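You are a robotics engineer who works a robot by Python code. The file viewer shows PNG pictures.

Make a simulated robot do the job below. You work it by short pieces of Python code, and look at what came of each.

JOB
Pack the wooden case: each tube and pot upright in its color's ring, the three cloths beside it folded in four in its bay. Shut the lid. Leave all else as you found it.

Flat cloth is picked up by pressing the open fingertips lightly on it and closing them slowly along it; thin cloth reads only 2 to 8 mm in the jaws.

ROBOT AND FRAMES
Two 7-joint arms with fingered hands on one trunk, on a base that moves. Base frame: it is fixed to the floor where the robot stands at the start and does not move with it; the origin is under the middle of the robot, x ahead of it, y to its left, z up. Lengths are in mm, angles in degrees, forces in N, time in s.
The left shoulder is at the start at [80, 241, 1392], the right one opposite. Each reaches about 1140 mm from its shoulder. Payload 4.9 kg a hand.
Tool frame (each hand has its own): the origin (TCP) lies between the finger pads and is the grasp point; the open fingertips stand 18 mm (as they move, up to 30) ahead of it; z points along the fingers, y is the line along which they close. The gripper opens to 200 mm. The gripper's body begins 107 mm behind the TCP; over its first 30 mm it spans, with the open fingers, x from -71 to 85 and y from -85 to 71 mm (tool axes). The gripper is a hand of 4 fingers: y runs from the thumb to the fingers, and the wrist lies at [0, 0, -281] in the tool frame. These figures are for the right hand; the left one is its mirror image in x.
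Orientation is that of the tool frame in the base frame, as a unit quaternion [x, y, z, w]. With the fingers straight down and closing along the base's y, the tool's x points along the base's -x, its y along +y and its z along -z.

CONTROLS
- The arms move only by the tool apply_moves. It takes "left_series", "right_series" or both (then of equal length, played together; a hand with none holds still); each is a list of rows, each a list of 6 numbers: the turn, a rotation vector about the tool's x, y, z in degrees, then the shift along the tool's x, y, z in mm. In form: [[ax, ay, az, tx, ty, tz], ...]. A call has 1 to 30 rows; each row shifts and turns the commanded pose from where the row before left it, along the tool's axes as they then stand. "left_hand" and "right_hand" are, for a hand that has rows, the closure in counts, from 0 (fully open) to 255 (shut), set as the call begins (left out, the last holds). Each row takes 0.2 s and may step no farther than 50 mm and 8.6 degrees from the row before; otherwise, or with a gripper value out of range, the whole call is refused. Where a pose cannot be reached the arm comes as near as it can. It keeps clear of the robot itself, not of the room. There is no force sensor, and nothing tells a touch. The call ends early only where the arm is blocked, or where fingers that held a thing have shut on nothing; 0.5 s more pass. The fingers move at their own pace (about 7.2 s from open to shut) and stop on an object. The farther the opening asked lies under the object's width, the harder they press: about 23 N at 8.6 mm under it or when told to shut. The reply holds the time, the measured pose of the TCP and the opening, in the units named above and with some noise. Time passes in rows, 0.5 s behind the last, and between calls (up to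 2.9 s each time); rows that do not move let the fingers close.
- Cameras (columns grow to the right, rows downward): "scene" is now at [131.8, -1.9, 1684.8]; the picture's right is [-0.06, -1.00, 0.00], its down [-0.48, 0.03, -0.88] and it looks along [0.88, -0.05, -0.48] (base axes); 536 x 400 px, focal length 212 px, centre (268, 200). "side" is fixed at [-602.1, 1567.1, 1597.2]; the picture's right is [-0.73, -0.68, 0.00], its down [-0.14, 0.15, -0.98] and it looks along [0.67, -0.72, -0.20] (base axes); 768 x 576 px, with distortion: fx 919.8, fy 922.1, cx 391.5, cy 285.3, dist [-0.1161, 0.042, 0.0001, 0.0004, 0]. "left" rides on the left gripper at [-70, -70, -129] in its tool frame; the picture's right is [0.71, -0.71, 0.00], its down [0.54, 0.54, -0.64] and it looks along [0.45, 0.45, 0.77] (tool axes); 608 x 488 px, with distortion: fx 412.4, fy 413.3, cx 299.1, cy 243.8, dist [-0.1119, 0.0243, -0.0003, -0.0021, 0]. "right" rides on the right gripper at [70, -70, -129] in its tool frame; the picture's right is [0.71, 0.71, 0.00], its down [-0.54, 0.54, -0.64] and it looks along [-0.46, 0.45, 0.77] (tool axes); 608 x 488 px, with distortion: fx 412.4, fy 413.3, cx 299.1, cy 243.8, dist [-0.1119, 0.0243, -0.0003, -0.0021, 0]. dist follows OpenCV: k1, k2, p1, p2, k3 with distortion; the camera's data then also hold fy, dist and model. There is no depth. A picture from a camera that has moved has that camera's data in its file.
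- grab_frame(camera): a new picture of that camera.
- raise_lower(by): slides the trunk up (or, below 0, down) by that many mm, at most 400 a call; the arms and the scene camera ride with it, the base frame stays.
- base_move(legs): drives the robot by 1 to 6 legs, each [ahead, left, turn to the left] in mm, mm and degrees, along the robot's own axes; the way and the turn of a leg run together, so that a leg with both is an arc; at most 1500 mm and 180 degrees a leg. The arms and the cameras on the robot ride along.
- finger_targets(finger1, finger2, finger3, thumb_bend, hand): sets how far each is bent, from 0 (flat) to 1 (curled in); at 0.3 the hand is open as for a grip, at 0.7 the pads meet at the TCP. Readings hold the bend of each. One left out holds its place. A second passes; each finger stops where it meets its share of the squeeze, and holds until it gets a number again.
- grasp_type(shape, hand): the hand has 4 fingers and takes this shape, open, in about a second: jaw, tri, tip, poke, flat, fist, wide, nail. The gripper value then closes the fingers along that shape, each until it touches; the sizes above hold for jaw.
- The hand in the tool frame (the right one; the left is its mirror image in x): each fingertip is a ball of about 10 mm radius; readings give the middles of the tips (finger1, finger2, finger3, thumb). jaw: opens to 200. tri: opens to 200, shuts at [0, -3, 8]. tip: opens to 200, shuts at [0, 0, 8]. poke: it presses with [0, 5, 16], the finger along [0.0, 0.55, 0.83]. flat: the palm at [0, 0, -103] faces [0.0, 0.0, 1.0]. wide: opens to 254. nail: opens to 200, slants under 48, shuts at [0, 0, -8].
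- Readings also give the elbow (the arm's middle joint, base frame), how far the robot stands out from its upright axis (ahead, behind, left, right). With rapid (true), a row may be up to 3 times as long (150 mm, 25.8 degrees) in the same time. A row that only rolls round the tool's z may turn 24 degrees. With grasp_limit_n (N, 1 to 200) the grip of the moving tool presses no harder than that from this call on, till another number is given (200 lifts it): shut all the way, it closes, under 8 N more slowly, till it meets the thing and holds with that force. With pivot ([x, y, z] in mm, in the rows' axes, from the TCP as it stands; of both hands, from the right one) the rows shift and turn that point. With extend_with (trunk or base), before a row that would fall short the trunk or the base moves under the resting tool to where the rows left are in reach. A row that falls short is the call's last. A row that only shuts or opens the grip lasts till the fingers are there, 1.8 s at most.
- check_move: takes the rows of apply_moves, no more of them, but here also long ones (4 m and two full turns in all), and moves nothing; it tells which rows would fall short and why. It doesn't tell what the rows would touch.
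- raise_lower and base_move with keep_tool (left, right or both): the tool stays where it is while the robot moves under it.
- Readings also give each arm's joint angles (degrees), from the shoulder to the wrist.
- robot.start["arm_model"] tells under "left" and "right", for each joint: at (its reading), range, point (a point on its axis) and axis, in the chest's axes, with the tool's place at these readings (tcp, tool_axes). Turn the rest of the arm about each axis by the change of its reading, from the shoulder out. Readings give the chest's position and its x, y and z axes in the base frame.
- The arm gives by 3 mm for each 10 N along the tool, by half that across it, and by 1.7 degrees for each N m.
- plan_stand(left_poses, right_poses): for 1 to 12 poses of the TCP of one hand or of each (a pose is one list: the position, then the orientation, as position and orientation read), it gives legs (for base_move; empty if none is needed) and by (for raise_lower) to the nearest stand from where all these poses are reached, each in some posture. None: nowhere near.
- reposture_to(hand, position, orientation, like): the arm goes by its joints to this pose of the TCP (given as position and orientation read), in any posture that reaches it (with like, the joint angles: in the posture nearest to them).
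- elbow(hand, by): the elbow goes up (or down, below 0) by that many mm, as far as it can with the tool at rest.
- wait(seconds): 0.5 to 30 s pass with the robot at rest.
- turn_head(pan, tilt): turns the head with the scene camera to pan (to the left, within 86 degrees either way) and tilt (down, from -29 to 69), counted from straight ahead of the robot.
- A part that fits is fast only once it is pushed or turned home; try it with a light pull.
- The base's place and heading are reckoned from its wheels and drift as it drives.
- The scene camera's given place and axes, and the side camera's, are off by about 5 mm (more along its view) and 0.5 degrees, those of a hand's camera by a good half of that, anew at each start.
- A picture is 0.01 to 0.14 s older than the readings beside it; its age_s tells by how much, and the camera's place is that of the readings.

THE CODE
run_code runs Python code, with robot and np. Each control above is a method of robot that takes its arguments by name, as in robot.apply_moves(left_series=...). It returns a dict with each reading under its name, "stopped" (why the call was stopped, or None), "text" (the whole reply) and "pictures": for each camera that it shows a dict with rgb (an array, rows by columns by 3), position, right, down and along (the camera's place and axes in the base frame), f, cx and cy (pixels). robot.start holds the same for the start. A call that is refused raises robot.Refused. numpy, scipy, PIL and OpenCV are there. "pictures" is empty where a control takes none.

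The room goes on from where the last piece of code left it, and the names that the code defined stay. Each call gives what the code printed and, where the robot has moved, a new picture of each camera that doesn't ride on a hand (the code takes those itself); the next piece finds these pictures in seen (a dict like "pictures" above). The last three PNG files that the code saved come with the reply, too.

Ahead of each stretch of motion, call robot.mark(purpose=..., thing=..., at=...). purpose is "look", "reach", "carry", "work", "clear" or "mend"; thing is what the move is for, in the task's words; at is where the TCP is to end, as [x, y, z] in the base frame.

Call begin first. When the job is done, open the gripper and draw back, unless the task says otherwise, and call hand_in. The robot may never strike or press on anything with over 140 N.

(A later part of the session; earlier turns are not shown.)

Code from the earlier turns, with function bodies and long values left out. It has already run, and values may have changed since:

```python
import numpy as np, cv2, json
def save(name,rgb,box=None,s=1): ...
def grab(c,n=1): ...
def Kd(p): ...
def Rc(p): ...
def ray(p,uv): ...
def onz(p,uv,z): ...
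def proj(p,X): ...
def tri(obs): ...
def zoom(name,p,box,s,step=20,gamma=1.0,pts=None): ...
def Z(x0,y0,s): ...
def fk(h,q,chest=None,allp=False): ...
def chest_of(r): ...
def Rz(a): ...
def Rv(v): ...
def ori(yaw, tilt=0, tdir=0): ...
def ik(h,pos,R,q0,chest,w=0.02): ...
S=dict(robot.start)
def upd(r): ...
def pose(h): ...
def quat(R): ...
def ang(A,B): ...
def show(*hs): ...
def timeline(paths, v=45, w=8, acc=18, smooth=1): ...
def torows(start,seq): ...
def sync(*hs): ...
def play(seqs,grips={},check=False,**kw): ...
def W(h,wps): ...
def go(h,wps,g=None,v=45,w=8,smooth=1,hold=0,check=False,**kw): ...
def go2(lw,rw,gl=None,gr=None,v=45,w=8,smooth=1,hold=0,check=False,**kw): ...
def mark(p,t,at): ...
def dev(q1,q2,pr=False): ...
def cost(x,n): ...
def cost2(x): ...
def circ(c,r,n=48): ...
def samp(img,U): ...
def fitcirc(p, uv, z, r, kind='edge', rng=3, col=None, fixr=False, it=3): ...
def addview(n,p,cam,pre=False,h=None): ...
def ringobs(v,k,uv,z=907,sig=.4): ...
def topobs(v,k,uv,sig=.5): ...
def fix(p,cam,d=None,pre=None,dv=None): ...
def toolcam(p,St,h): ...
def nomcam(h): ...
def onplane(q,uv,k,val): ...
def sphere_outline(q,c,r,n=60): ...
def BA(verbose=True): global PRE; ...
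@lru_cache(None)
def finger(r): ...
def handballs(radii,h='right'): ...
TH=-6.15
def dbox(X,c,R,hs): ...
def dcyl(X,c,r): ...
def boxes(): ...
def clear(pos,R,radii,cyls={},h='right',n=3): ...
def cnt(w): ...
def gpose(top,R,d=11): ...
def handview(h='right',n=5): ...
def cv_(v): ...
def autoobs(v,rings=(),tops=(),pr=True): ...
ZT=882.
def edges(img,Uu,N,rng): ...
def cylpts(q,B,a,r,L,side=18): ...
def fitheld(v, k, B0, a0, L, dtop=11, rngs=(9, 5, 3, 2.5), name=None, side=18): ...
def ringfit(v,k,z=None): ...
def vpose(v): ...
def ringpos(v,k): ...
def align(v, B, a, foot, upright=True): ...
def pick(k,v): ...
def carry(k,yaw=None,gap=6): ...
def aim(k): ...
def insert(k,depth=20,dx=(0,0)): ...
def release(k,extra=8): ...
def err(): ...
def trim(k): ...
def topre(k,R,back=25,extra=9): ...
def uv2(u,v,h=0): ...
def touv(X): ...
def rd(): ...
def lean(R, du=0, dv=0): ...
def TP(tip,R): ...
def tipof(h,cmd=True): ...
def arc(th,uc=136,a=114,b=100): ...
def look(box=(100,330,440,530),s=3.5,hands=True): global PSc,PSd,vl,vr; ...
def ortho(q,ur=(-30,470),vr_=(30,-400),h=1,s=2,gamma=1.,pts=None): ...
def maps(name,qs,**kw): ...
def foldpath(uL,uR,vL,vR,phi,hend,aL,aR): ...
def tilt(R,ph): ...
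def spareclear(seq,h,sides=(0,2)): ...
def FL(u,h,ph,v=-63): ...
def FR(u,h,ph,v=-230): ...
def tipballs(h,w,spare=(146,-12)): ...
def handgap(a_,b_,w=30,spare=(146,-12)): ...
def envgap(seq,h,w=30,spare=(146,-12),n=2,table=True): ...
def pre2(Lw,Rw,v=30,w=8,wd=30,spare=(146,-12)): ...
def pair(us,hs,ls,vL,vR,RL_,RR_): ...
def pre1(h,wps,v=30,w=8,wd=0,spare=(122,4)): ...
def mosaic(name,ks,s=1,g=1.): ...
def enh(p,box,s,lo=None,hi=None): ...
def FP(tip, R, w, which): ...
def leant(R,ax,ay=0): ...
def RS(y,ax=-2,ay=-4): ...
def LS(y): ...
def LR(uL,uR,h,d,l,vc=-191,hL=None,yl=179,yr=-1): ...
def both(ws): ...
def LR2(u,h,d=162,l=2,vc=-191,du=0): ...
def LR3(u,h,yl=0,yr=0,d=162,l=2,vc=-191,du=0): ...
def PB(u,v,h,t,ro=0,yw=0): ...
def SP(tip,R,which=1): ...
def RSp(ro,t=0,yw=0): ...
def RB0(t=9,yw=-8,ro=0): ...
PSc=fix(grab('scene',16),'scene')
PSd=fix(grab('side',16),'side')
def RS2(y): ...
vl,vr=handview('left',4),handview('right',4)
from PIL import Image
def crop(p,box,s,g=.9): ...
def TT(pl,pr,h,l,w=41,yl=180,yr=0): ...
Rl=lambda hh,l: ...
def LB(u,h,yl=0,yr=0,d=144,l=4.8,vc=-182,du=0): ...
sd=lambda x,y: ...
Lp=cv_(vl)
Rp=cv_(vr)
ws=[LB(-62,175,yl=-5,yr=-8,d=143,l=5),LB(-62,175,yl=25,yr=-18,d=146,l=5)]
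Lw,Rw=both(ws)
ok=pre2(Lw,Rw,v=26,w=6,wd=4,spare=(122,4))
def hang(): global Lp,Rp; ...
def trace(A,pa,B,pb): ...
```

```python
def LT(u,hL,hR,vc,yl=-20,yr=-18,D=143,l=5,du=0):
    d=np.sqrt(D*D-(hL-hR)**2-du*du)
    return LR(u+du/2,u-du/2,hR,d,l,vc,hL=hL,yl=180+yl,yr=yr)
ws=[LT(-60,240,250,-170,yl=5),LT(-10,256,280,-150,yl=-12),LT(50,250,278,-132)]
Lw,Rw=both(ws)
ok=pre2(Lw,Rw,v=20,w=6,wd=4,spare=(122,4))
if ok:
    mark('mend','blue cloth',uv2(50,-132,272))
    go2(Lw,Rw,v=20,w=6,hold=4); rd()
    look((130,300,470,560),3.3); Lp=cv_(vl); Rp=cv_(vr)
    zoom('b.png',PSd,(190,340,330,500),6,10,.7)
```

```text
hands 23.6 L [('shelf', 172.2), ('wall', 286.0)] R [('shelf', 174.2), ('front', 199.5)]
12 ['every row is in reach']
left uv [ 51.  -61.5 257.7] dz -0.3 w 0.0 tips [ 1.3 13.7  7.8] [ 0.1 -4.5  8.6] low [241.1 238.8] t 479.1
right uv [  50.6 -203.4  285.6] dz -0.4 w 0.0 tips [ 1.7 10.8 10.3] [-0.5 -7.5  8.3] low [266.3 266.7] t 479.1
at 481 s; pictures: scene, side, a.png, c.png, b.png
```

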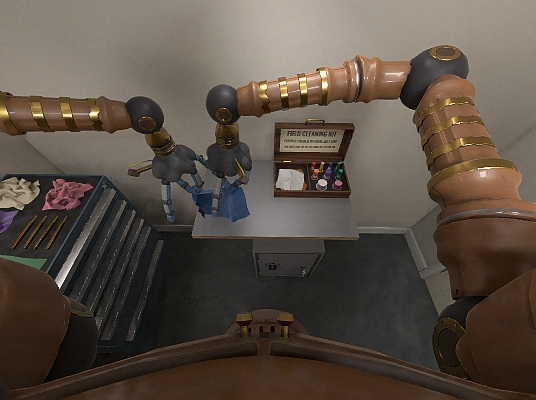

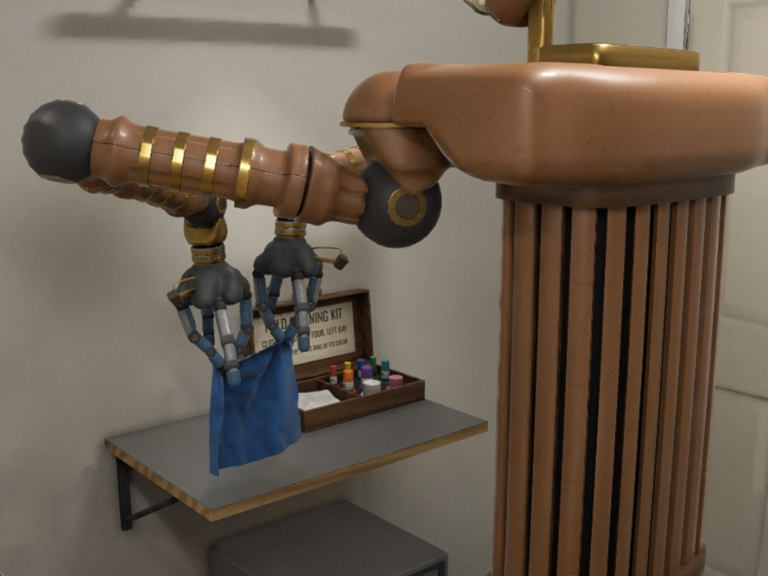

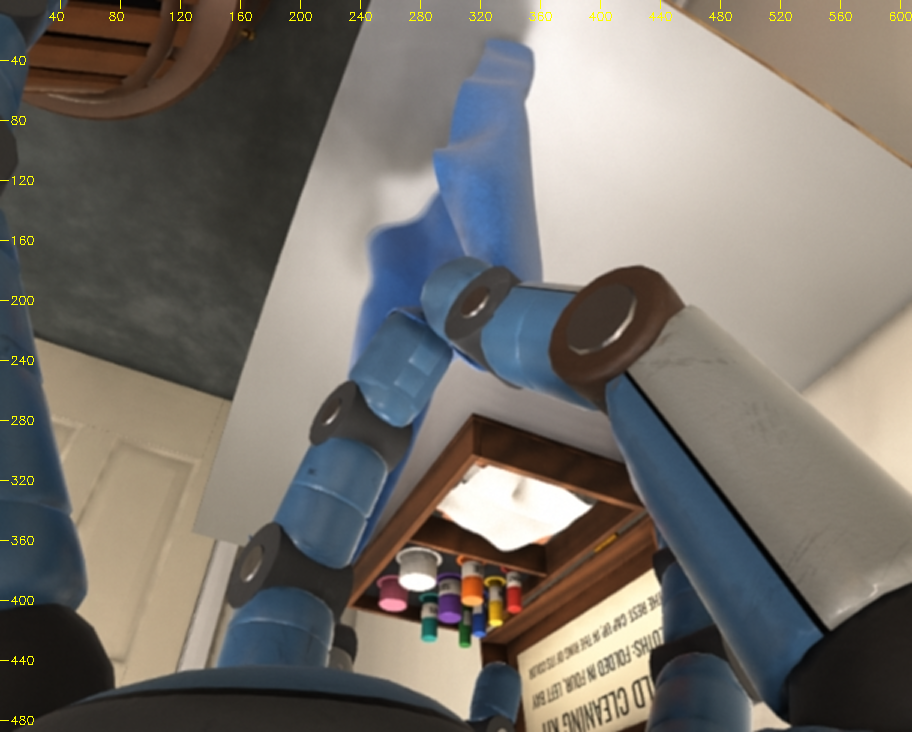

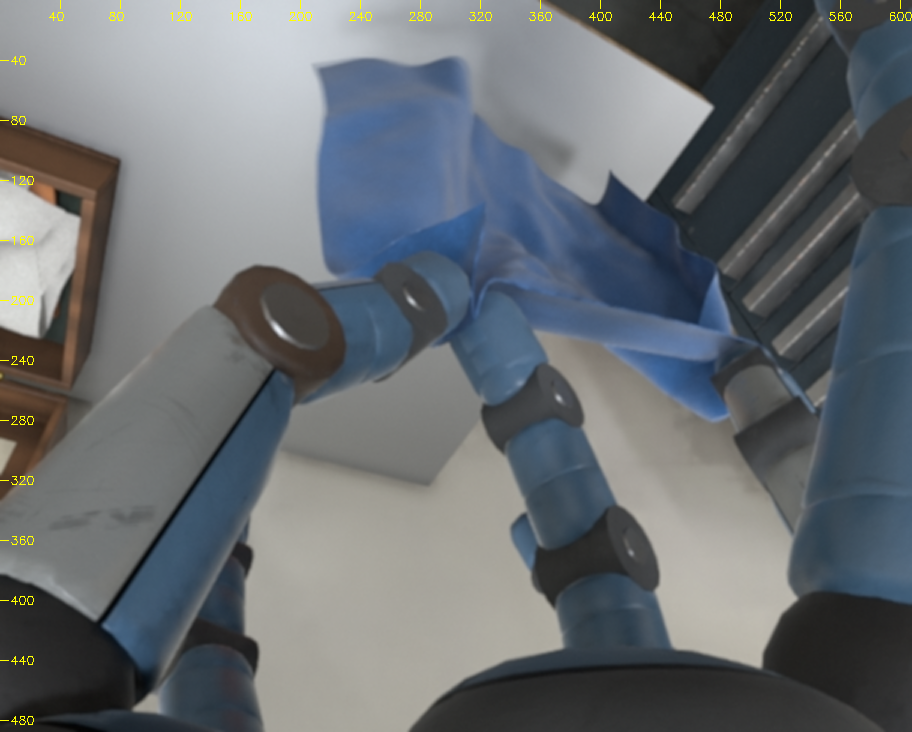

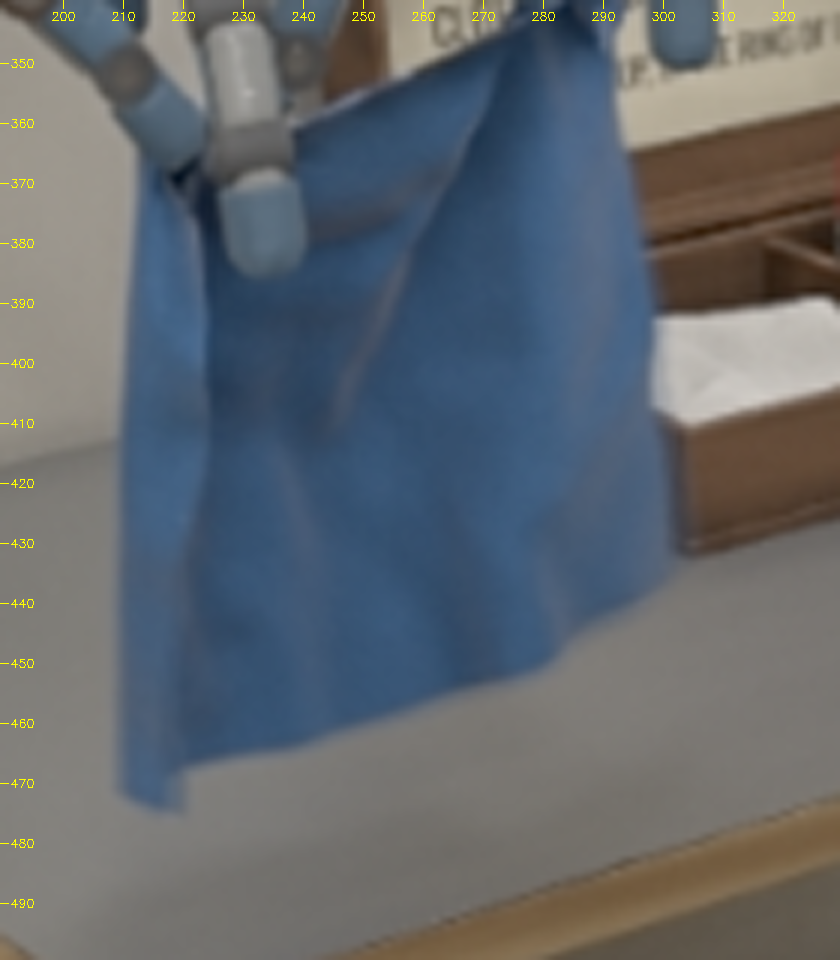

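```python
hang()
zoom('b.png',PSd,(190,340,330,500),6,10,.7)
for n,ob in [('corner',[(Lp,(325,27)),(PSd,(220,474.5)),(Rp,(407,114))]),('crease bottom',[(Lp,(355,35)),(PSd,(209,471.5)),(Rp,(399,136))]),('BR',[(Rp,(210,43)),(PSd,(303,434))]),('mid',[(Rp,(308,40)),(PSd,(281,451))])]:
    X,e=tri(ob); print(n,touv(X),e)
```

```text
corner [ 60.5 -53.5  30.7] [0.5, 1.8, 1.6]
crease bottom [ 85.  -46.4  30.9] [1.3, 0.9, 1.1]
BR [  71.8 -253.2   59.3] [1.4, 1.4]
mid [  38.9 -179.6   51.5] [0.4, 0.4]
at 483 s; pictures: a.png, c.png, b.png
```

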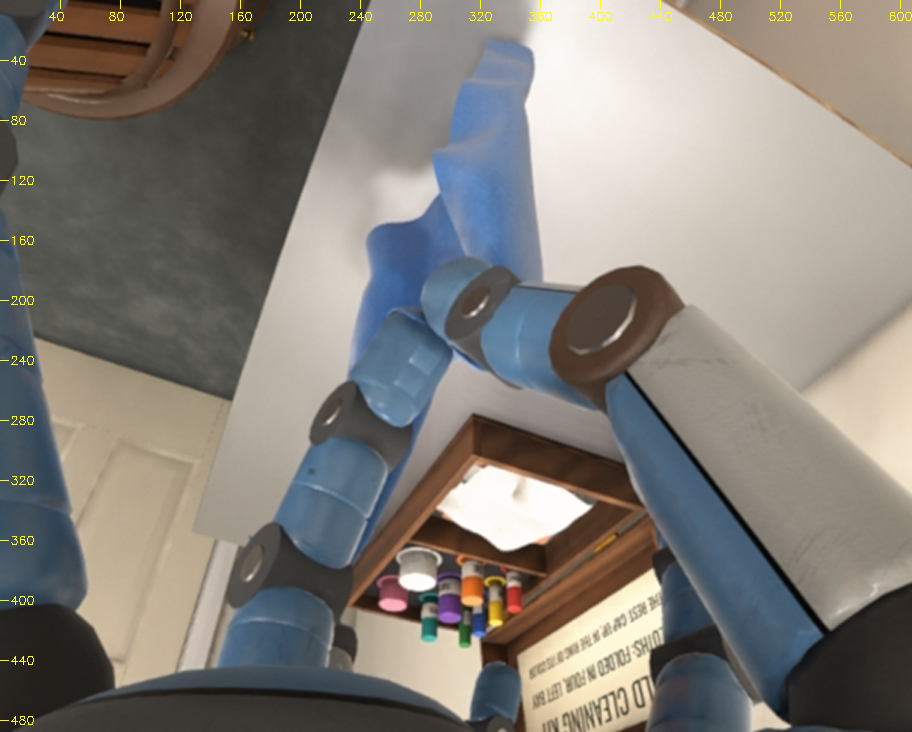

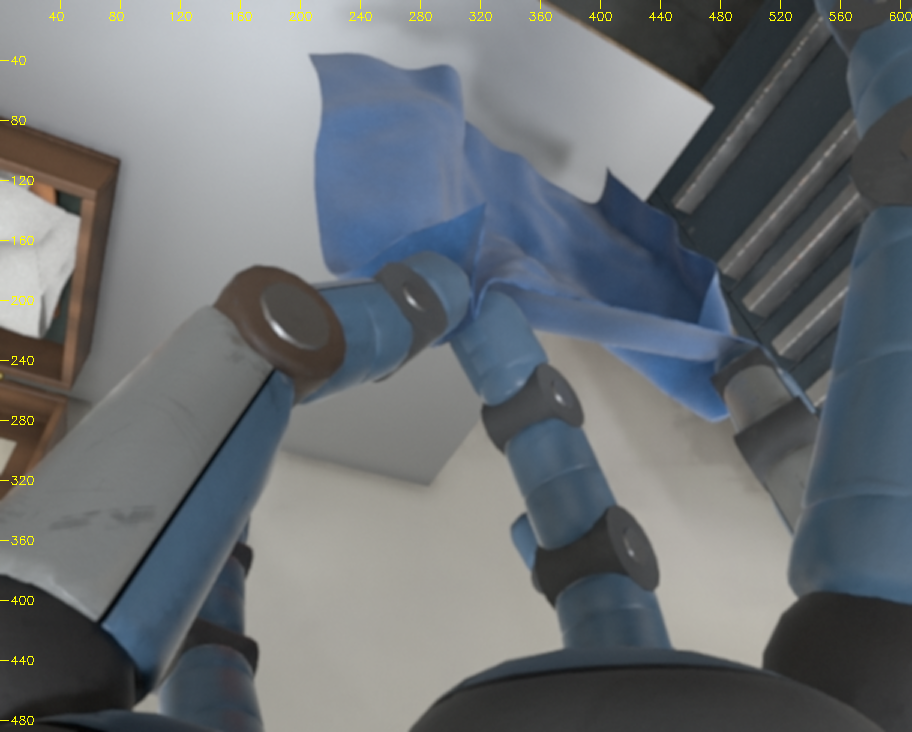

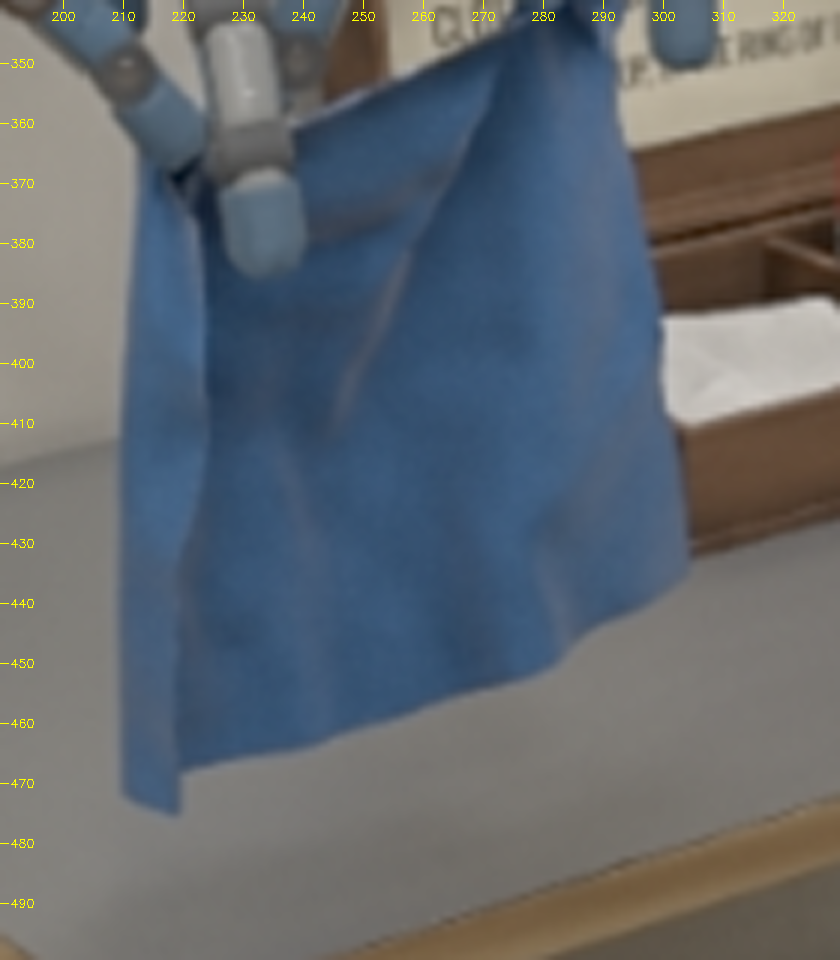

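```python
ws=[LT(50,224,252,-122),LT(50,217,245,-130),LT(48,211,239,-188)]
Lw,Rw=both(ws)
mark('mend','blue cloth',uv2(48,-188,233))
go2(Lw,Rw,v=[12,6,8],w=6,hold=1); rd()
hang(); zoom('b.png',PSd,(200,360,350,510),6,10,.7)
```

```text
left uv [  48.9 -117.8  219.2] dz 0.2 w 0.0 tips [ 1.3 13.7  7.8] [ 0.1 -4.5  8.6] low [202.6 200.3] t 486.2
right uv [  48.3 -259.3  247.1] dz 0.1 w 0.0 tips [ 1.7 10.8 10.3] [-0.5 -7.5  8.3] low [227.8 228.2] t 486.2
at 486 s; pictures: scene, side, a.png, c.png, b.png
```

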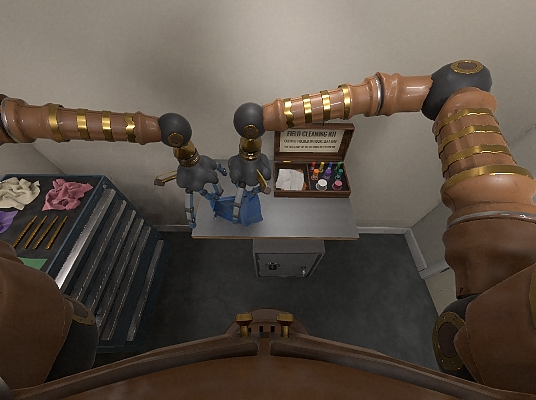

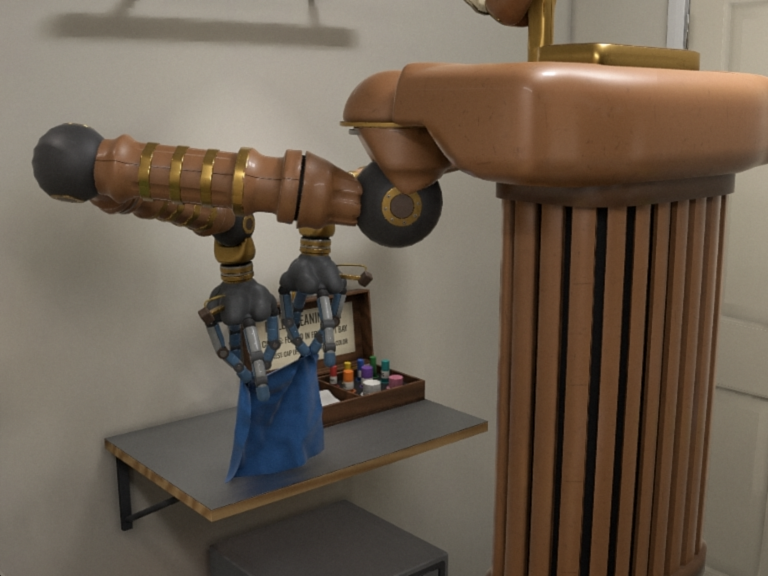

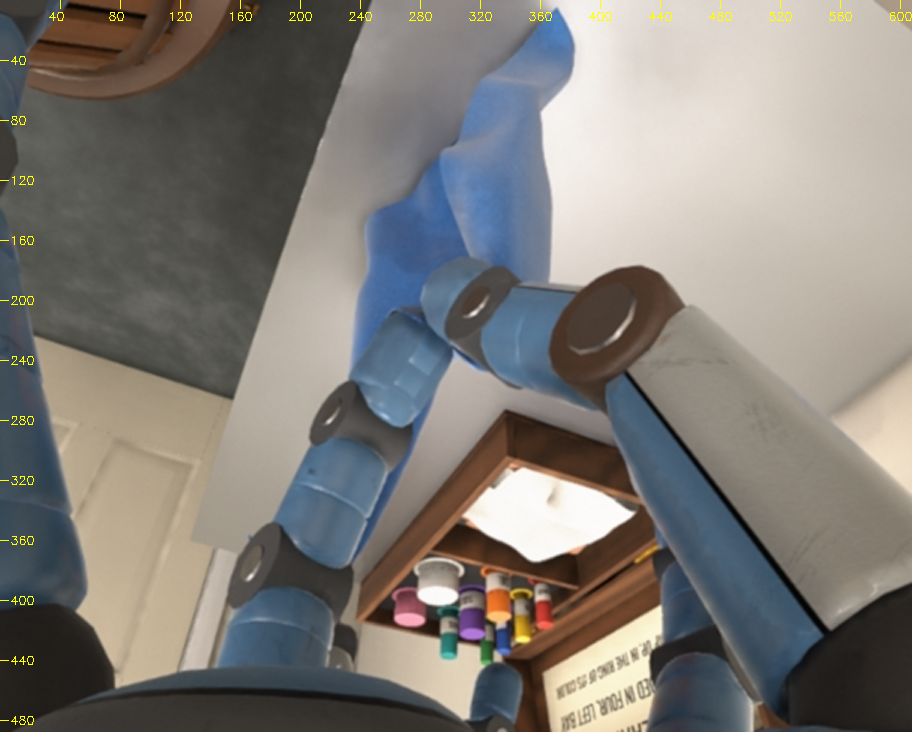

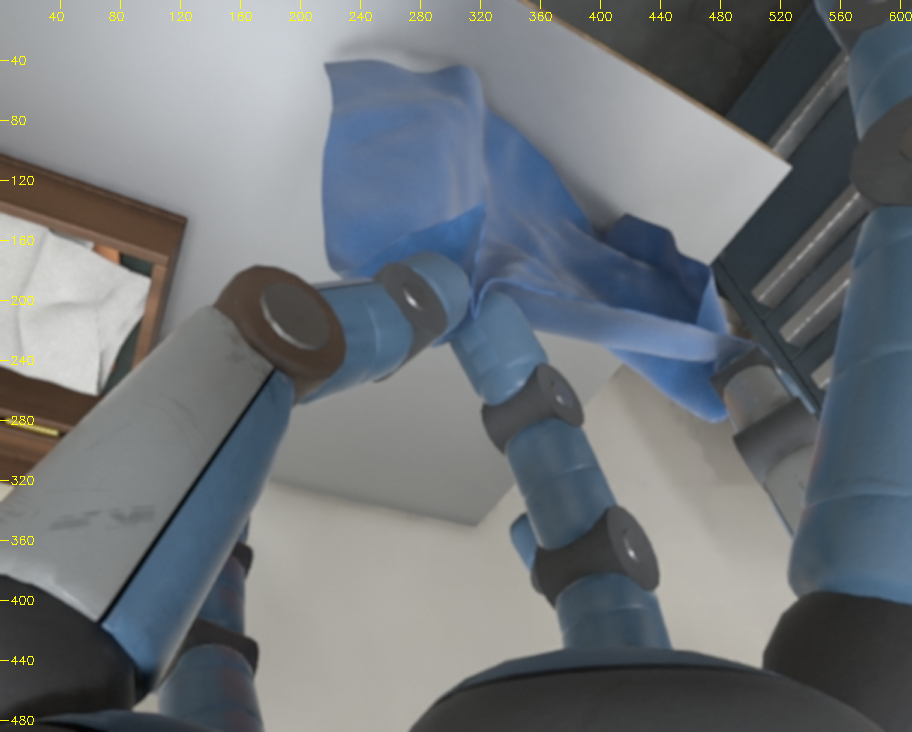

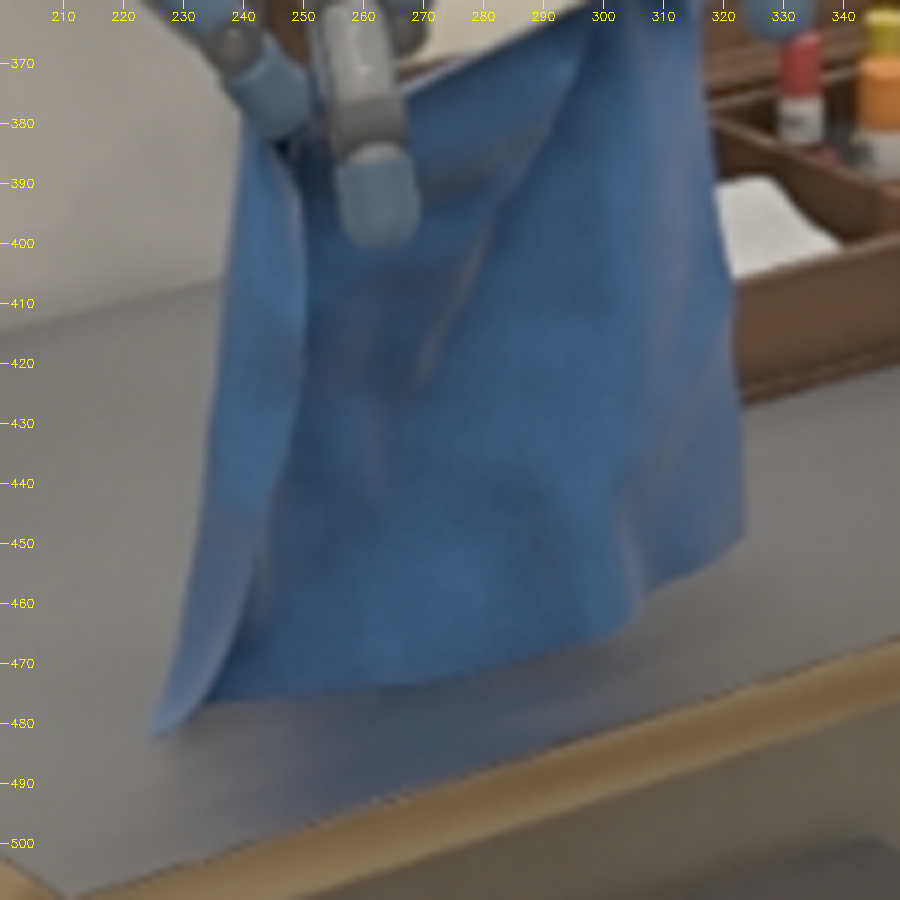

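```python
for n,ob in [('corner',[(Lp,(371,6)),(PSd,(224.5,482)),(Rp,(417,143))]),('L2',[(Lp,(382,40)),(PSd,(227.5,472))]),('BR',[(Rp,(216,42)),(PSd,(323.5,449))]),('mid',[(Rp,(313,45)),(PSd,(304,464))])]:
    X,e=tri(ob); print(n,touv(X),e)
for p,px in [(Rp,(403,153)),(Rp,(417,143)),(Rp,(445,153)),(Lp,(371,6)),(Lp,(382,40)),(PSd,(233,476.5))]: print(px,touv(onz(p,px,ZT+1.5)))
zoom('a.png',Lp,(280,0,420,150),6,20,1.1); zoom('c.png',Rp,(360,110,500,250),6,20,.7)
zoom('b.png',PSc,(195,185,275,240),12,10,.7)
```

```text
corner [ 81.8 -78.8  -1.4] [0.9, 2.9, 3.1]
L2 [ 98.5 -93.1  12. ] [0.5, 0.5]
BR [  69.7 -303.5   15. ] [0.0, 0.0]
mid [  37.8 -230.5   12. ] [1.1, 1.1]
(403, 153) [ 95.1 -90.4   1.5]
(417, 143) [ 78.9 -83.8   1.5]
(445, 153) [ 75.  -48.    1.5]
(371, 6) [ 80.9 -77.4   1.5]
(382, 40) [101.6 -95.    1.5]
(233, 476.5) [  94.1 -102.9    1.5]
at 486 s; pictures: a.png, c.png, b.png
```

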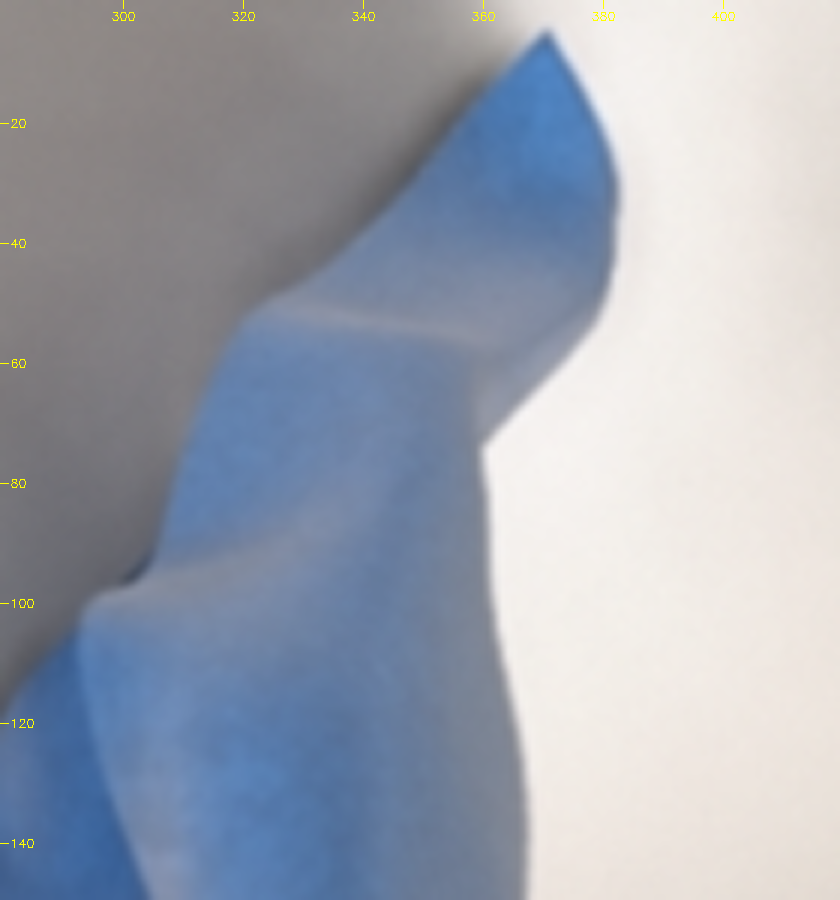

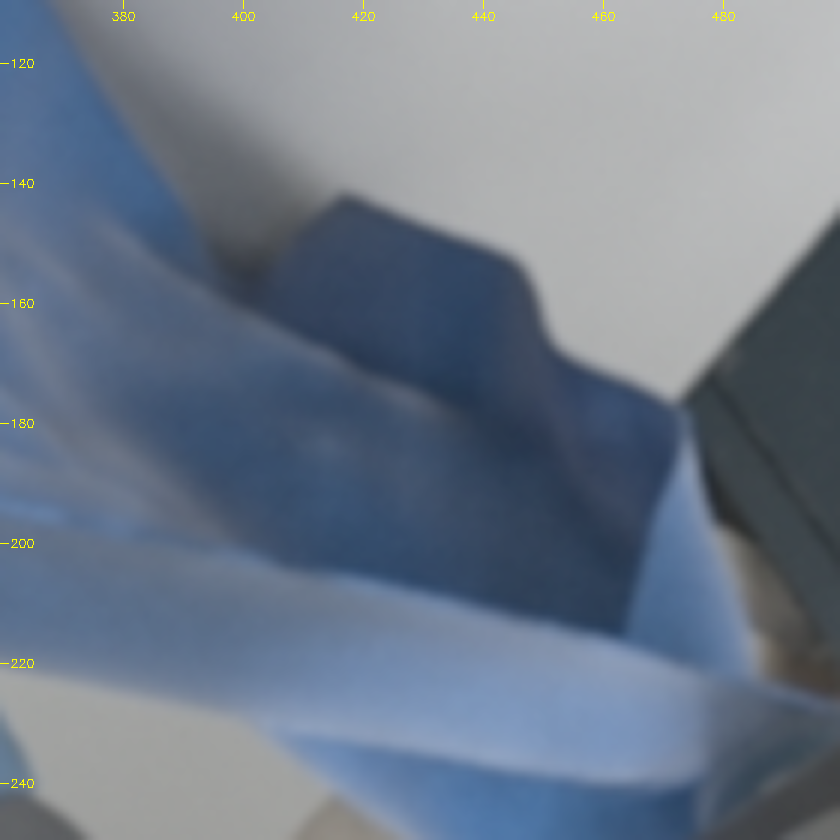

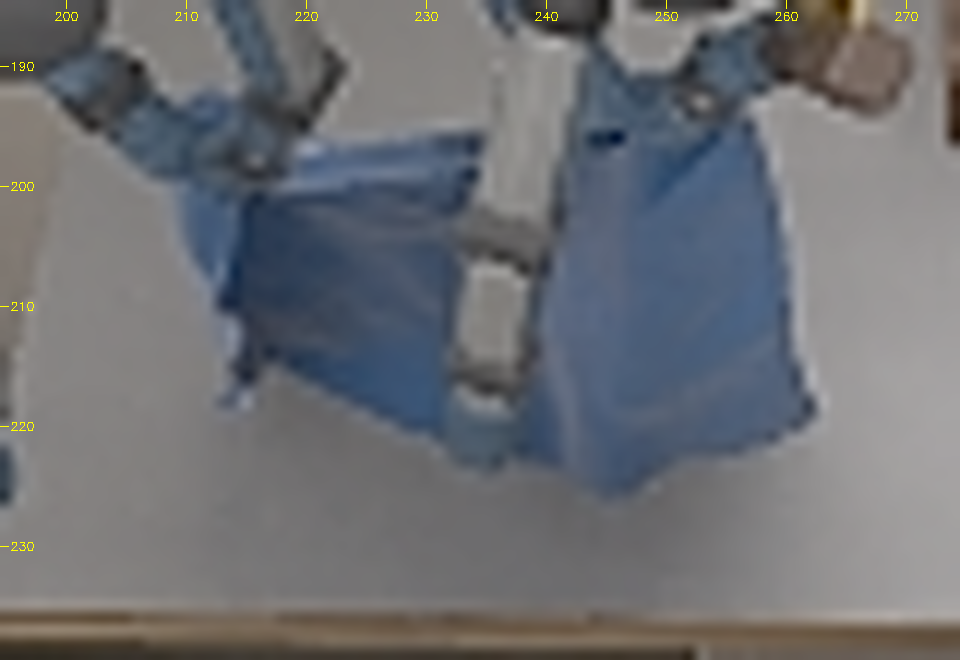

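```python
ws=[LT(70,232,258,-175),LT(150,234,260,-125),LT(170,220,247,-115),LT(168,212,238,-150),LT(150,198,220,-178),LT(118,168,180,-190,yl=-15,yr=-12),LT(70,122,125,-194,yl=-10,yr=-6),LT(15,72,72,-194,yl=-5,yr=0)]
Lw,Rw=both(ws)
vv=[18,22,14,9,11,14,16,16]
ok=pre2(Lw,Rw,v=vv,w=6,wd=4,spare=(122,4))
if ok:
    mark('mend','blue cloth',uv2(15,-194,80))
    go2(Lw,Rw,v=vv,w=6); rd()
    look(); Lp=cv_(vl); Rp=cv_(vr)
    maps('c.png',[Lp,Rp,PSd],ur=(0,300),vr_=(0,-350),h=1.5,s=1.6,gamma=.9)
```

```text
hands 22.7 L [('shelf', 62.0), ('wall', 166.3)] R [('shelf', 62.0), ('left', 93.0)]
30 ['every row is in reach']
left uv [  15.5 -123.1   80.3] dz 0.3 w 0.0 tips [ 1.3 13.7  7.8] [ 0.1 -4.5  8.6] low [63.8 61.3] t 492.9
right uv [  15.6 -266.6   79.7] dz -0.3 w 0.0 tips [ 1.7 10.8 10.3] [-0.5 -7.5  8.3] low [60.4 60.8] t 492.9
at 493 s; pictures: scene, side, b.png, a.png, c.png
```

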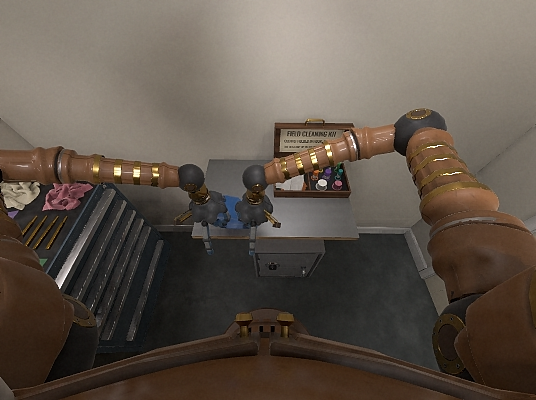

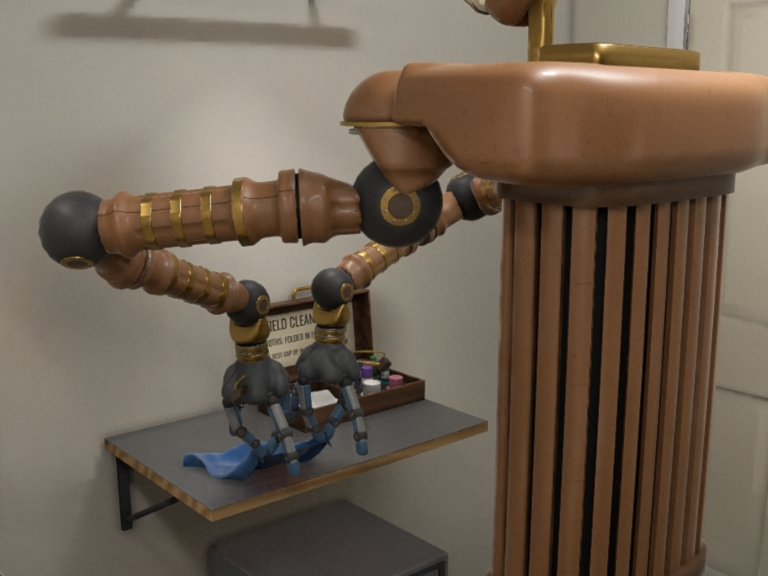

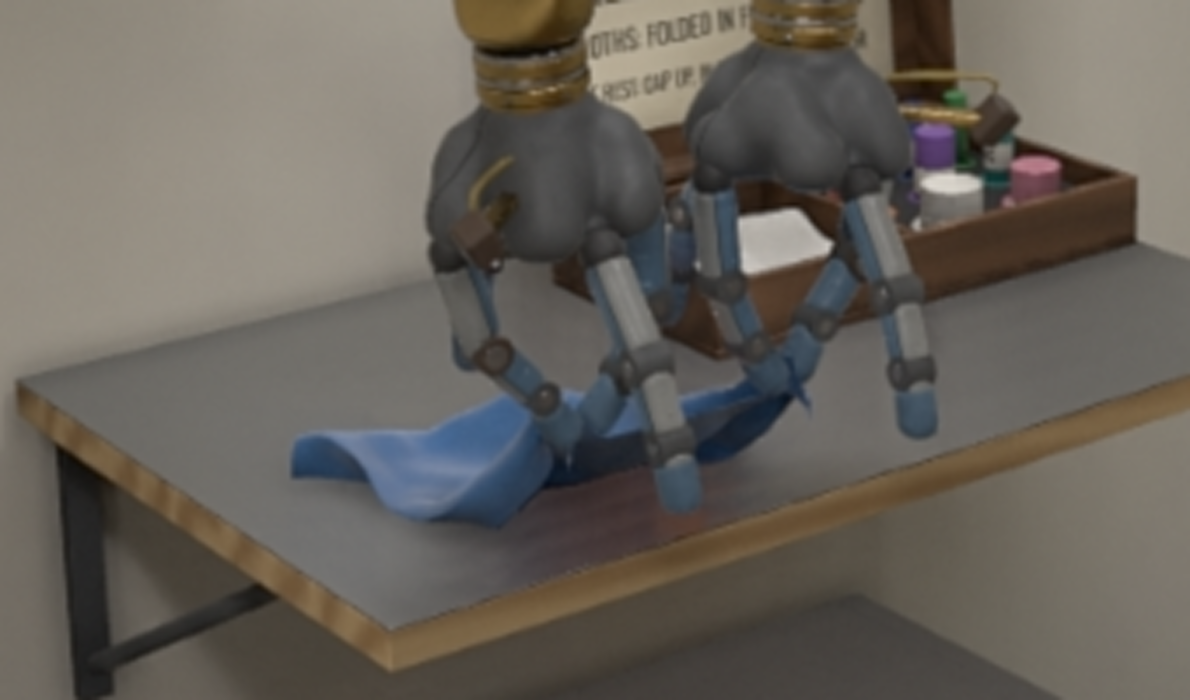

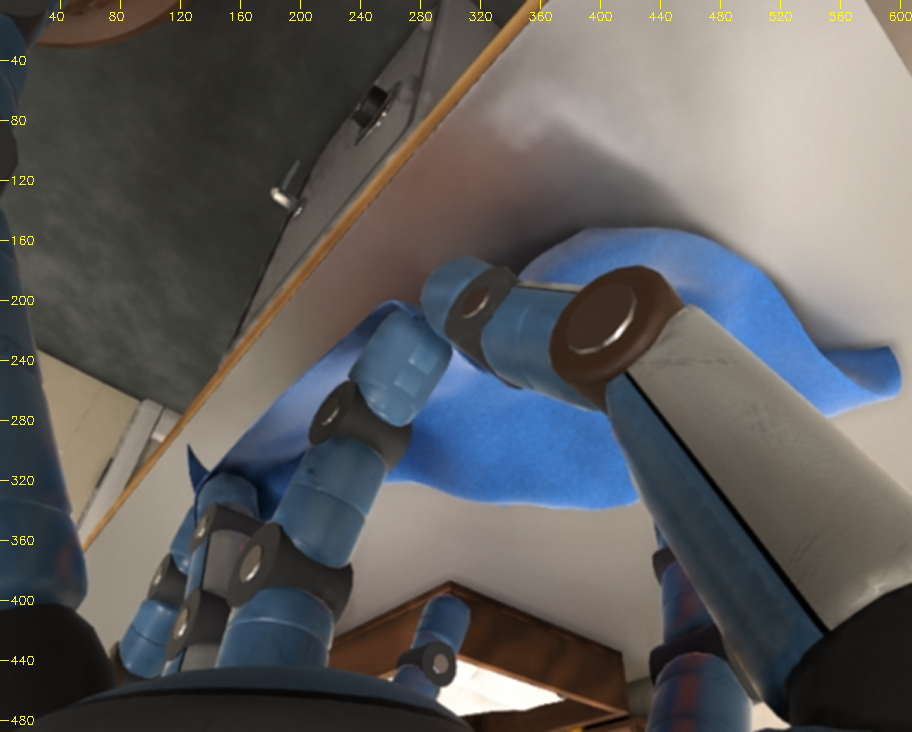

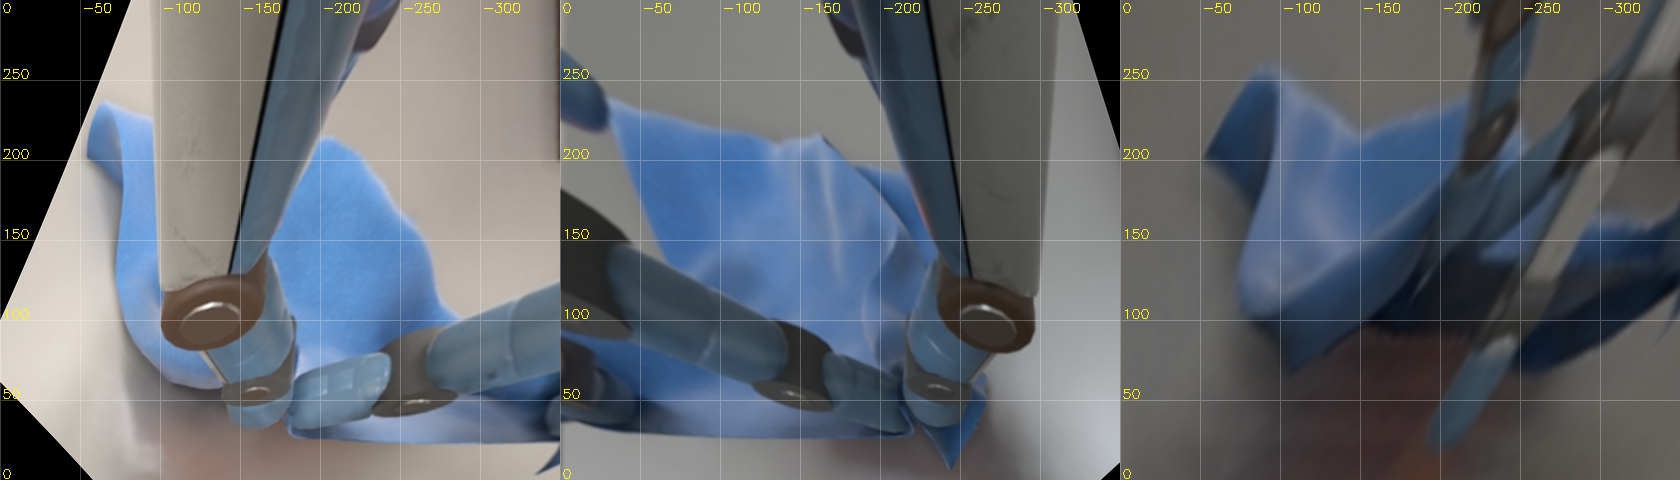

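```python
zoom('a.png',Rp,(0,0,608,488),2,40,.8)
zoom('b.png',PSd,(170,420,350,500),7,10,.7)
zoom('c.png',PSc,(195,175,285,240),12,10,.7)
```

```text
at 493 s; pictures: a.png, b.png, c.png
```

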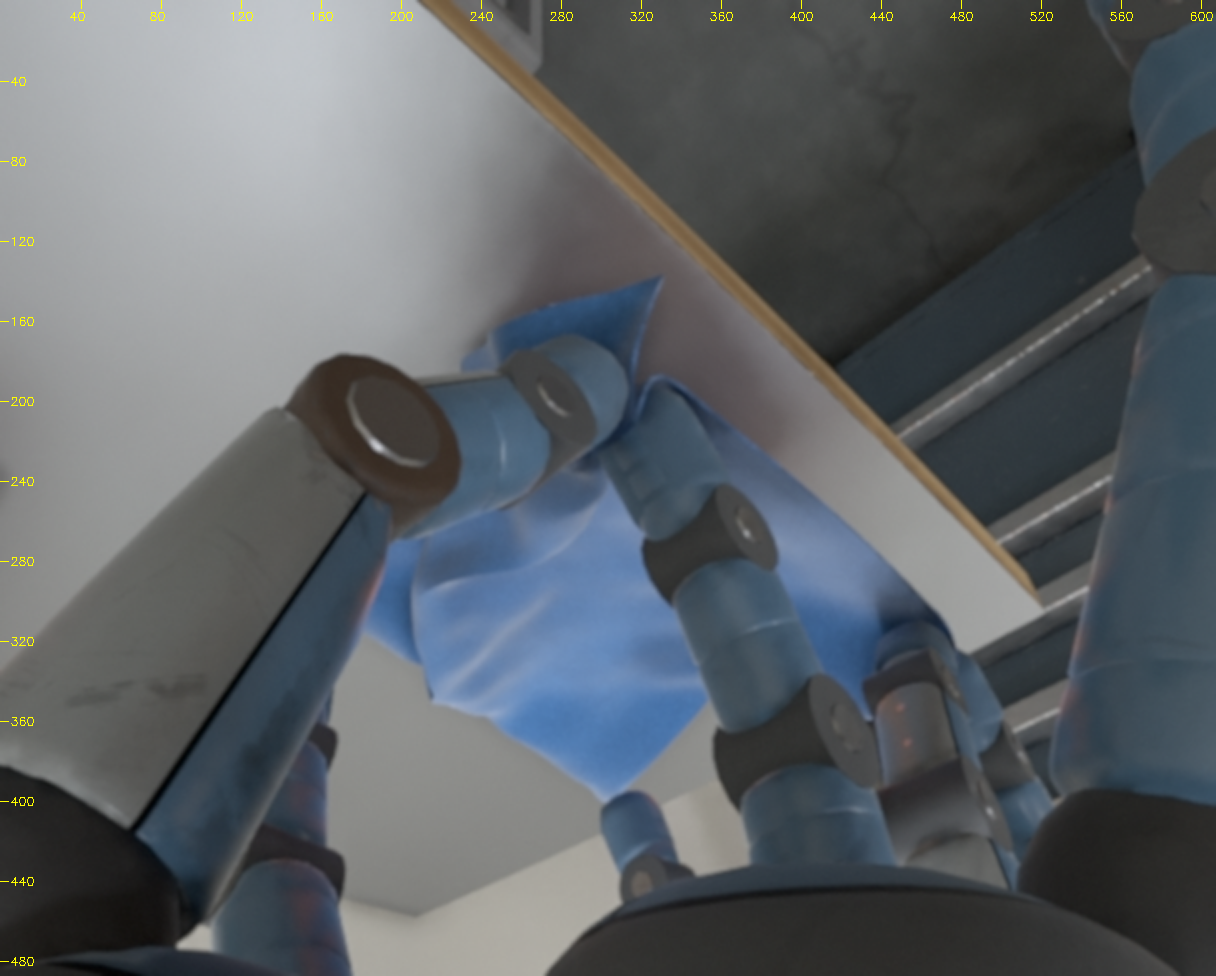

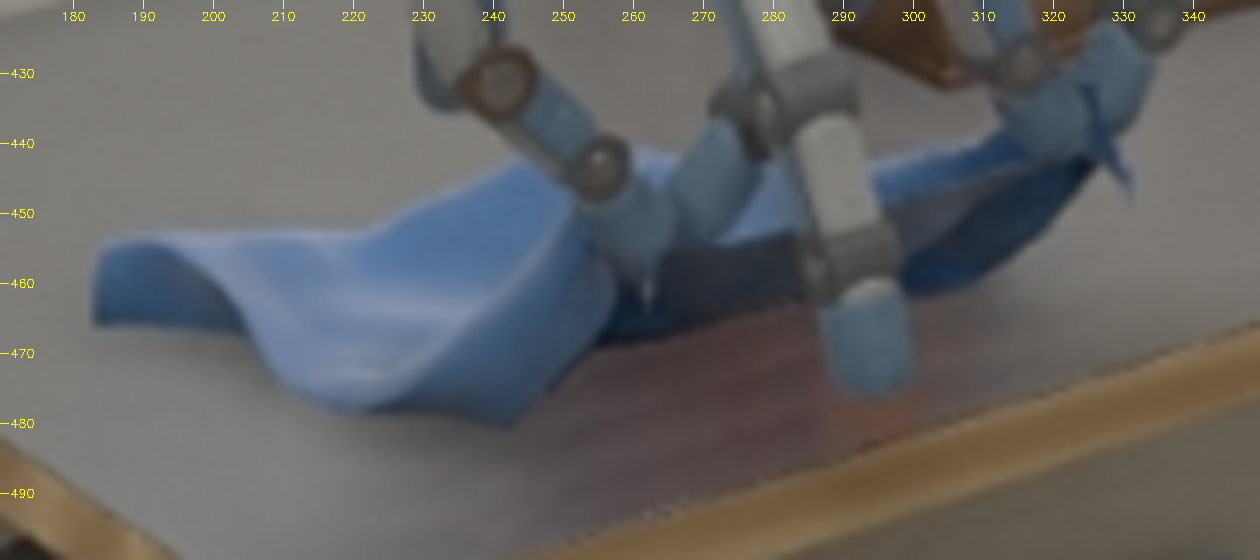

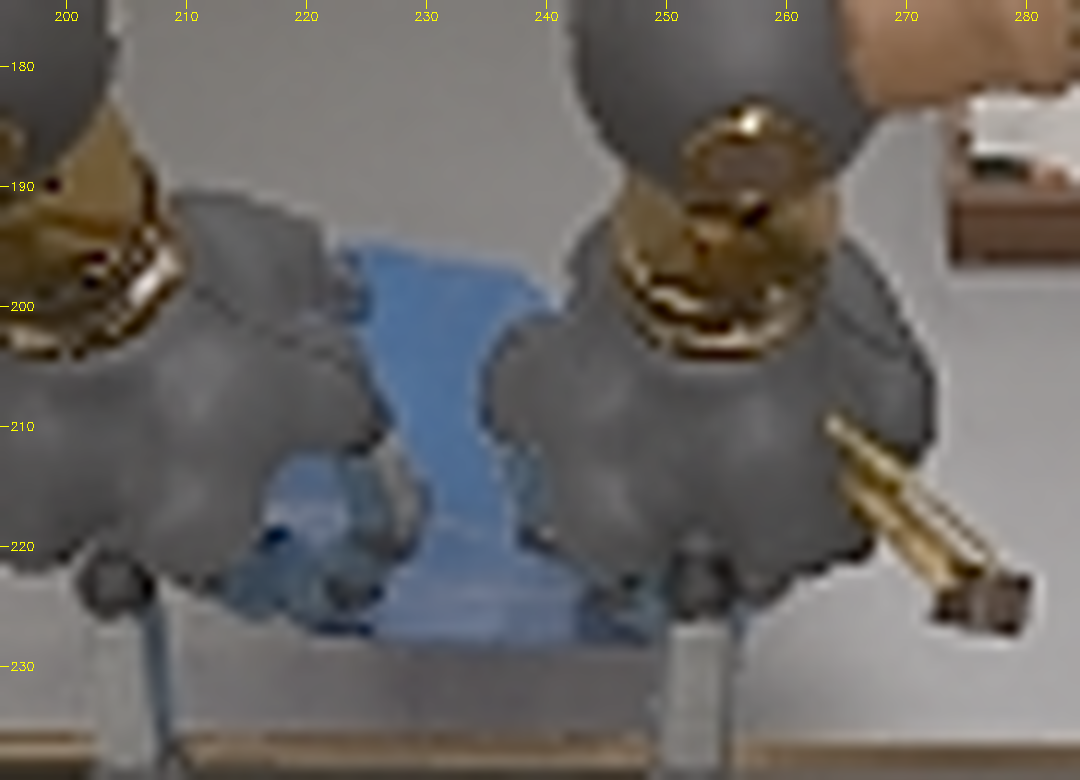

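```python
print(S['left_fingertips'],S['right_fingertips'])
for n,ob in [('BLcorner',[(Lp,(592,231)),(PSd,(183,466))]),('crease end',[(Lp,(599,261)),(PSd,(184,455)),(Rp,(303,398))]),('ridge end',[(Lp,(420,336)),(Rp,(216,350))])]:
    X,e=tri(ob); print(n,touv(X),e)
def LP(u,h,vc,p=0,yl=0,yr=0,d=144,l=4.8,pr=None):
    pr=p if pr is None else pr
    return TP(uv2(u,vc+d/2,h),lean(ori(TH+180+yl),p,l)),TP(uv2(u,vc-d/2,h),lean(ori(TH+yr),pr,-l))
def spare(h,w=None):
    p,R=w if w is not None else pose(h); t=np.array(S[h+'_fingertips'])[[0,2]]; X=np.array([touv(p+R@x) for x in t]); return X[np.argsort(-X[:,0])]
ws=[LP(-12,52,-190,-2,yl=-3),LP(-38,28,-184,-4)]
Lw,Rw=both(ws); print(spare('left',Lw[-1]),spare('right',Rw[-1]))
ok=pre2(Lw,Rw,v=12,w=6,wd=4,spare=(122,4))
if ok:
    mark('mend','blue cloth',uv2(-38,-184,36))
    go2(Lw,Rw,v=12,w=6); rd()
    look((130,350,470,530),3.5); Lp=cv_(vl); Rp=cv_(vr)
    maps('c.png',[Lp,Rp,PSc],ur=(-60,260),vr_=(0,-350),h=1.5,s=1.6,gamma=.9)
    zoom('a.png',Rp,(0,0,608,488),1.6,40,.8)
```

```text
[[-116.3, 0.3, 6.1], [1.3, 13.7, 7.8], [115.8, 0.4, 6.1], [0.1, -4.5, 8.6]] [[115.6, 0.7, 5.5], [1.7, 10.8, 10.3], [-116.7, -1.2, 6.1], [-0.5, -7.5, 8.3]]
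BLcorner [204.6 -54.    0.4] [0.2, 0.2]
crease end [209.4 -60.4  19.7] [0.1, 1.2, 1.2]
ridge end [ 181.6 -185.7   26.5] [0.0, 0.0]
[[  77.4 -111.9   38. ]
 [-154.2 -112.5   21.8]] [[  78.3 -257.7   37.9]
 [-153.5 -255.2   22.5]]
hands 22.6 L [('shelf', 30.0), ('front', 223.2)] R [('shelf', 30.0), ('front', 104.2)]
7 ['every row is in reach']
left uv [ -38.  -112.8   36.8] dz 0.8 w 0.0 tips [ 1.3 13.7  7.8] [ 0.1 -4.5  8.6] low [20.3 17.9] t 494.8
right uv [ -37.8 -257.8   36. ] dz 0.0 w 0.0 tips [ 1.7 10.8 10.3] [-0.5 -7.5  8.3] low [16.6 17.1] t 494.8
at 495 s; pictures: scene, side, b.png, c.png, a.png
```

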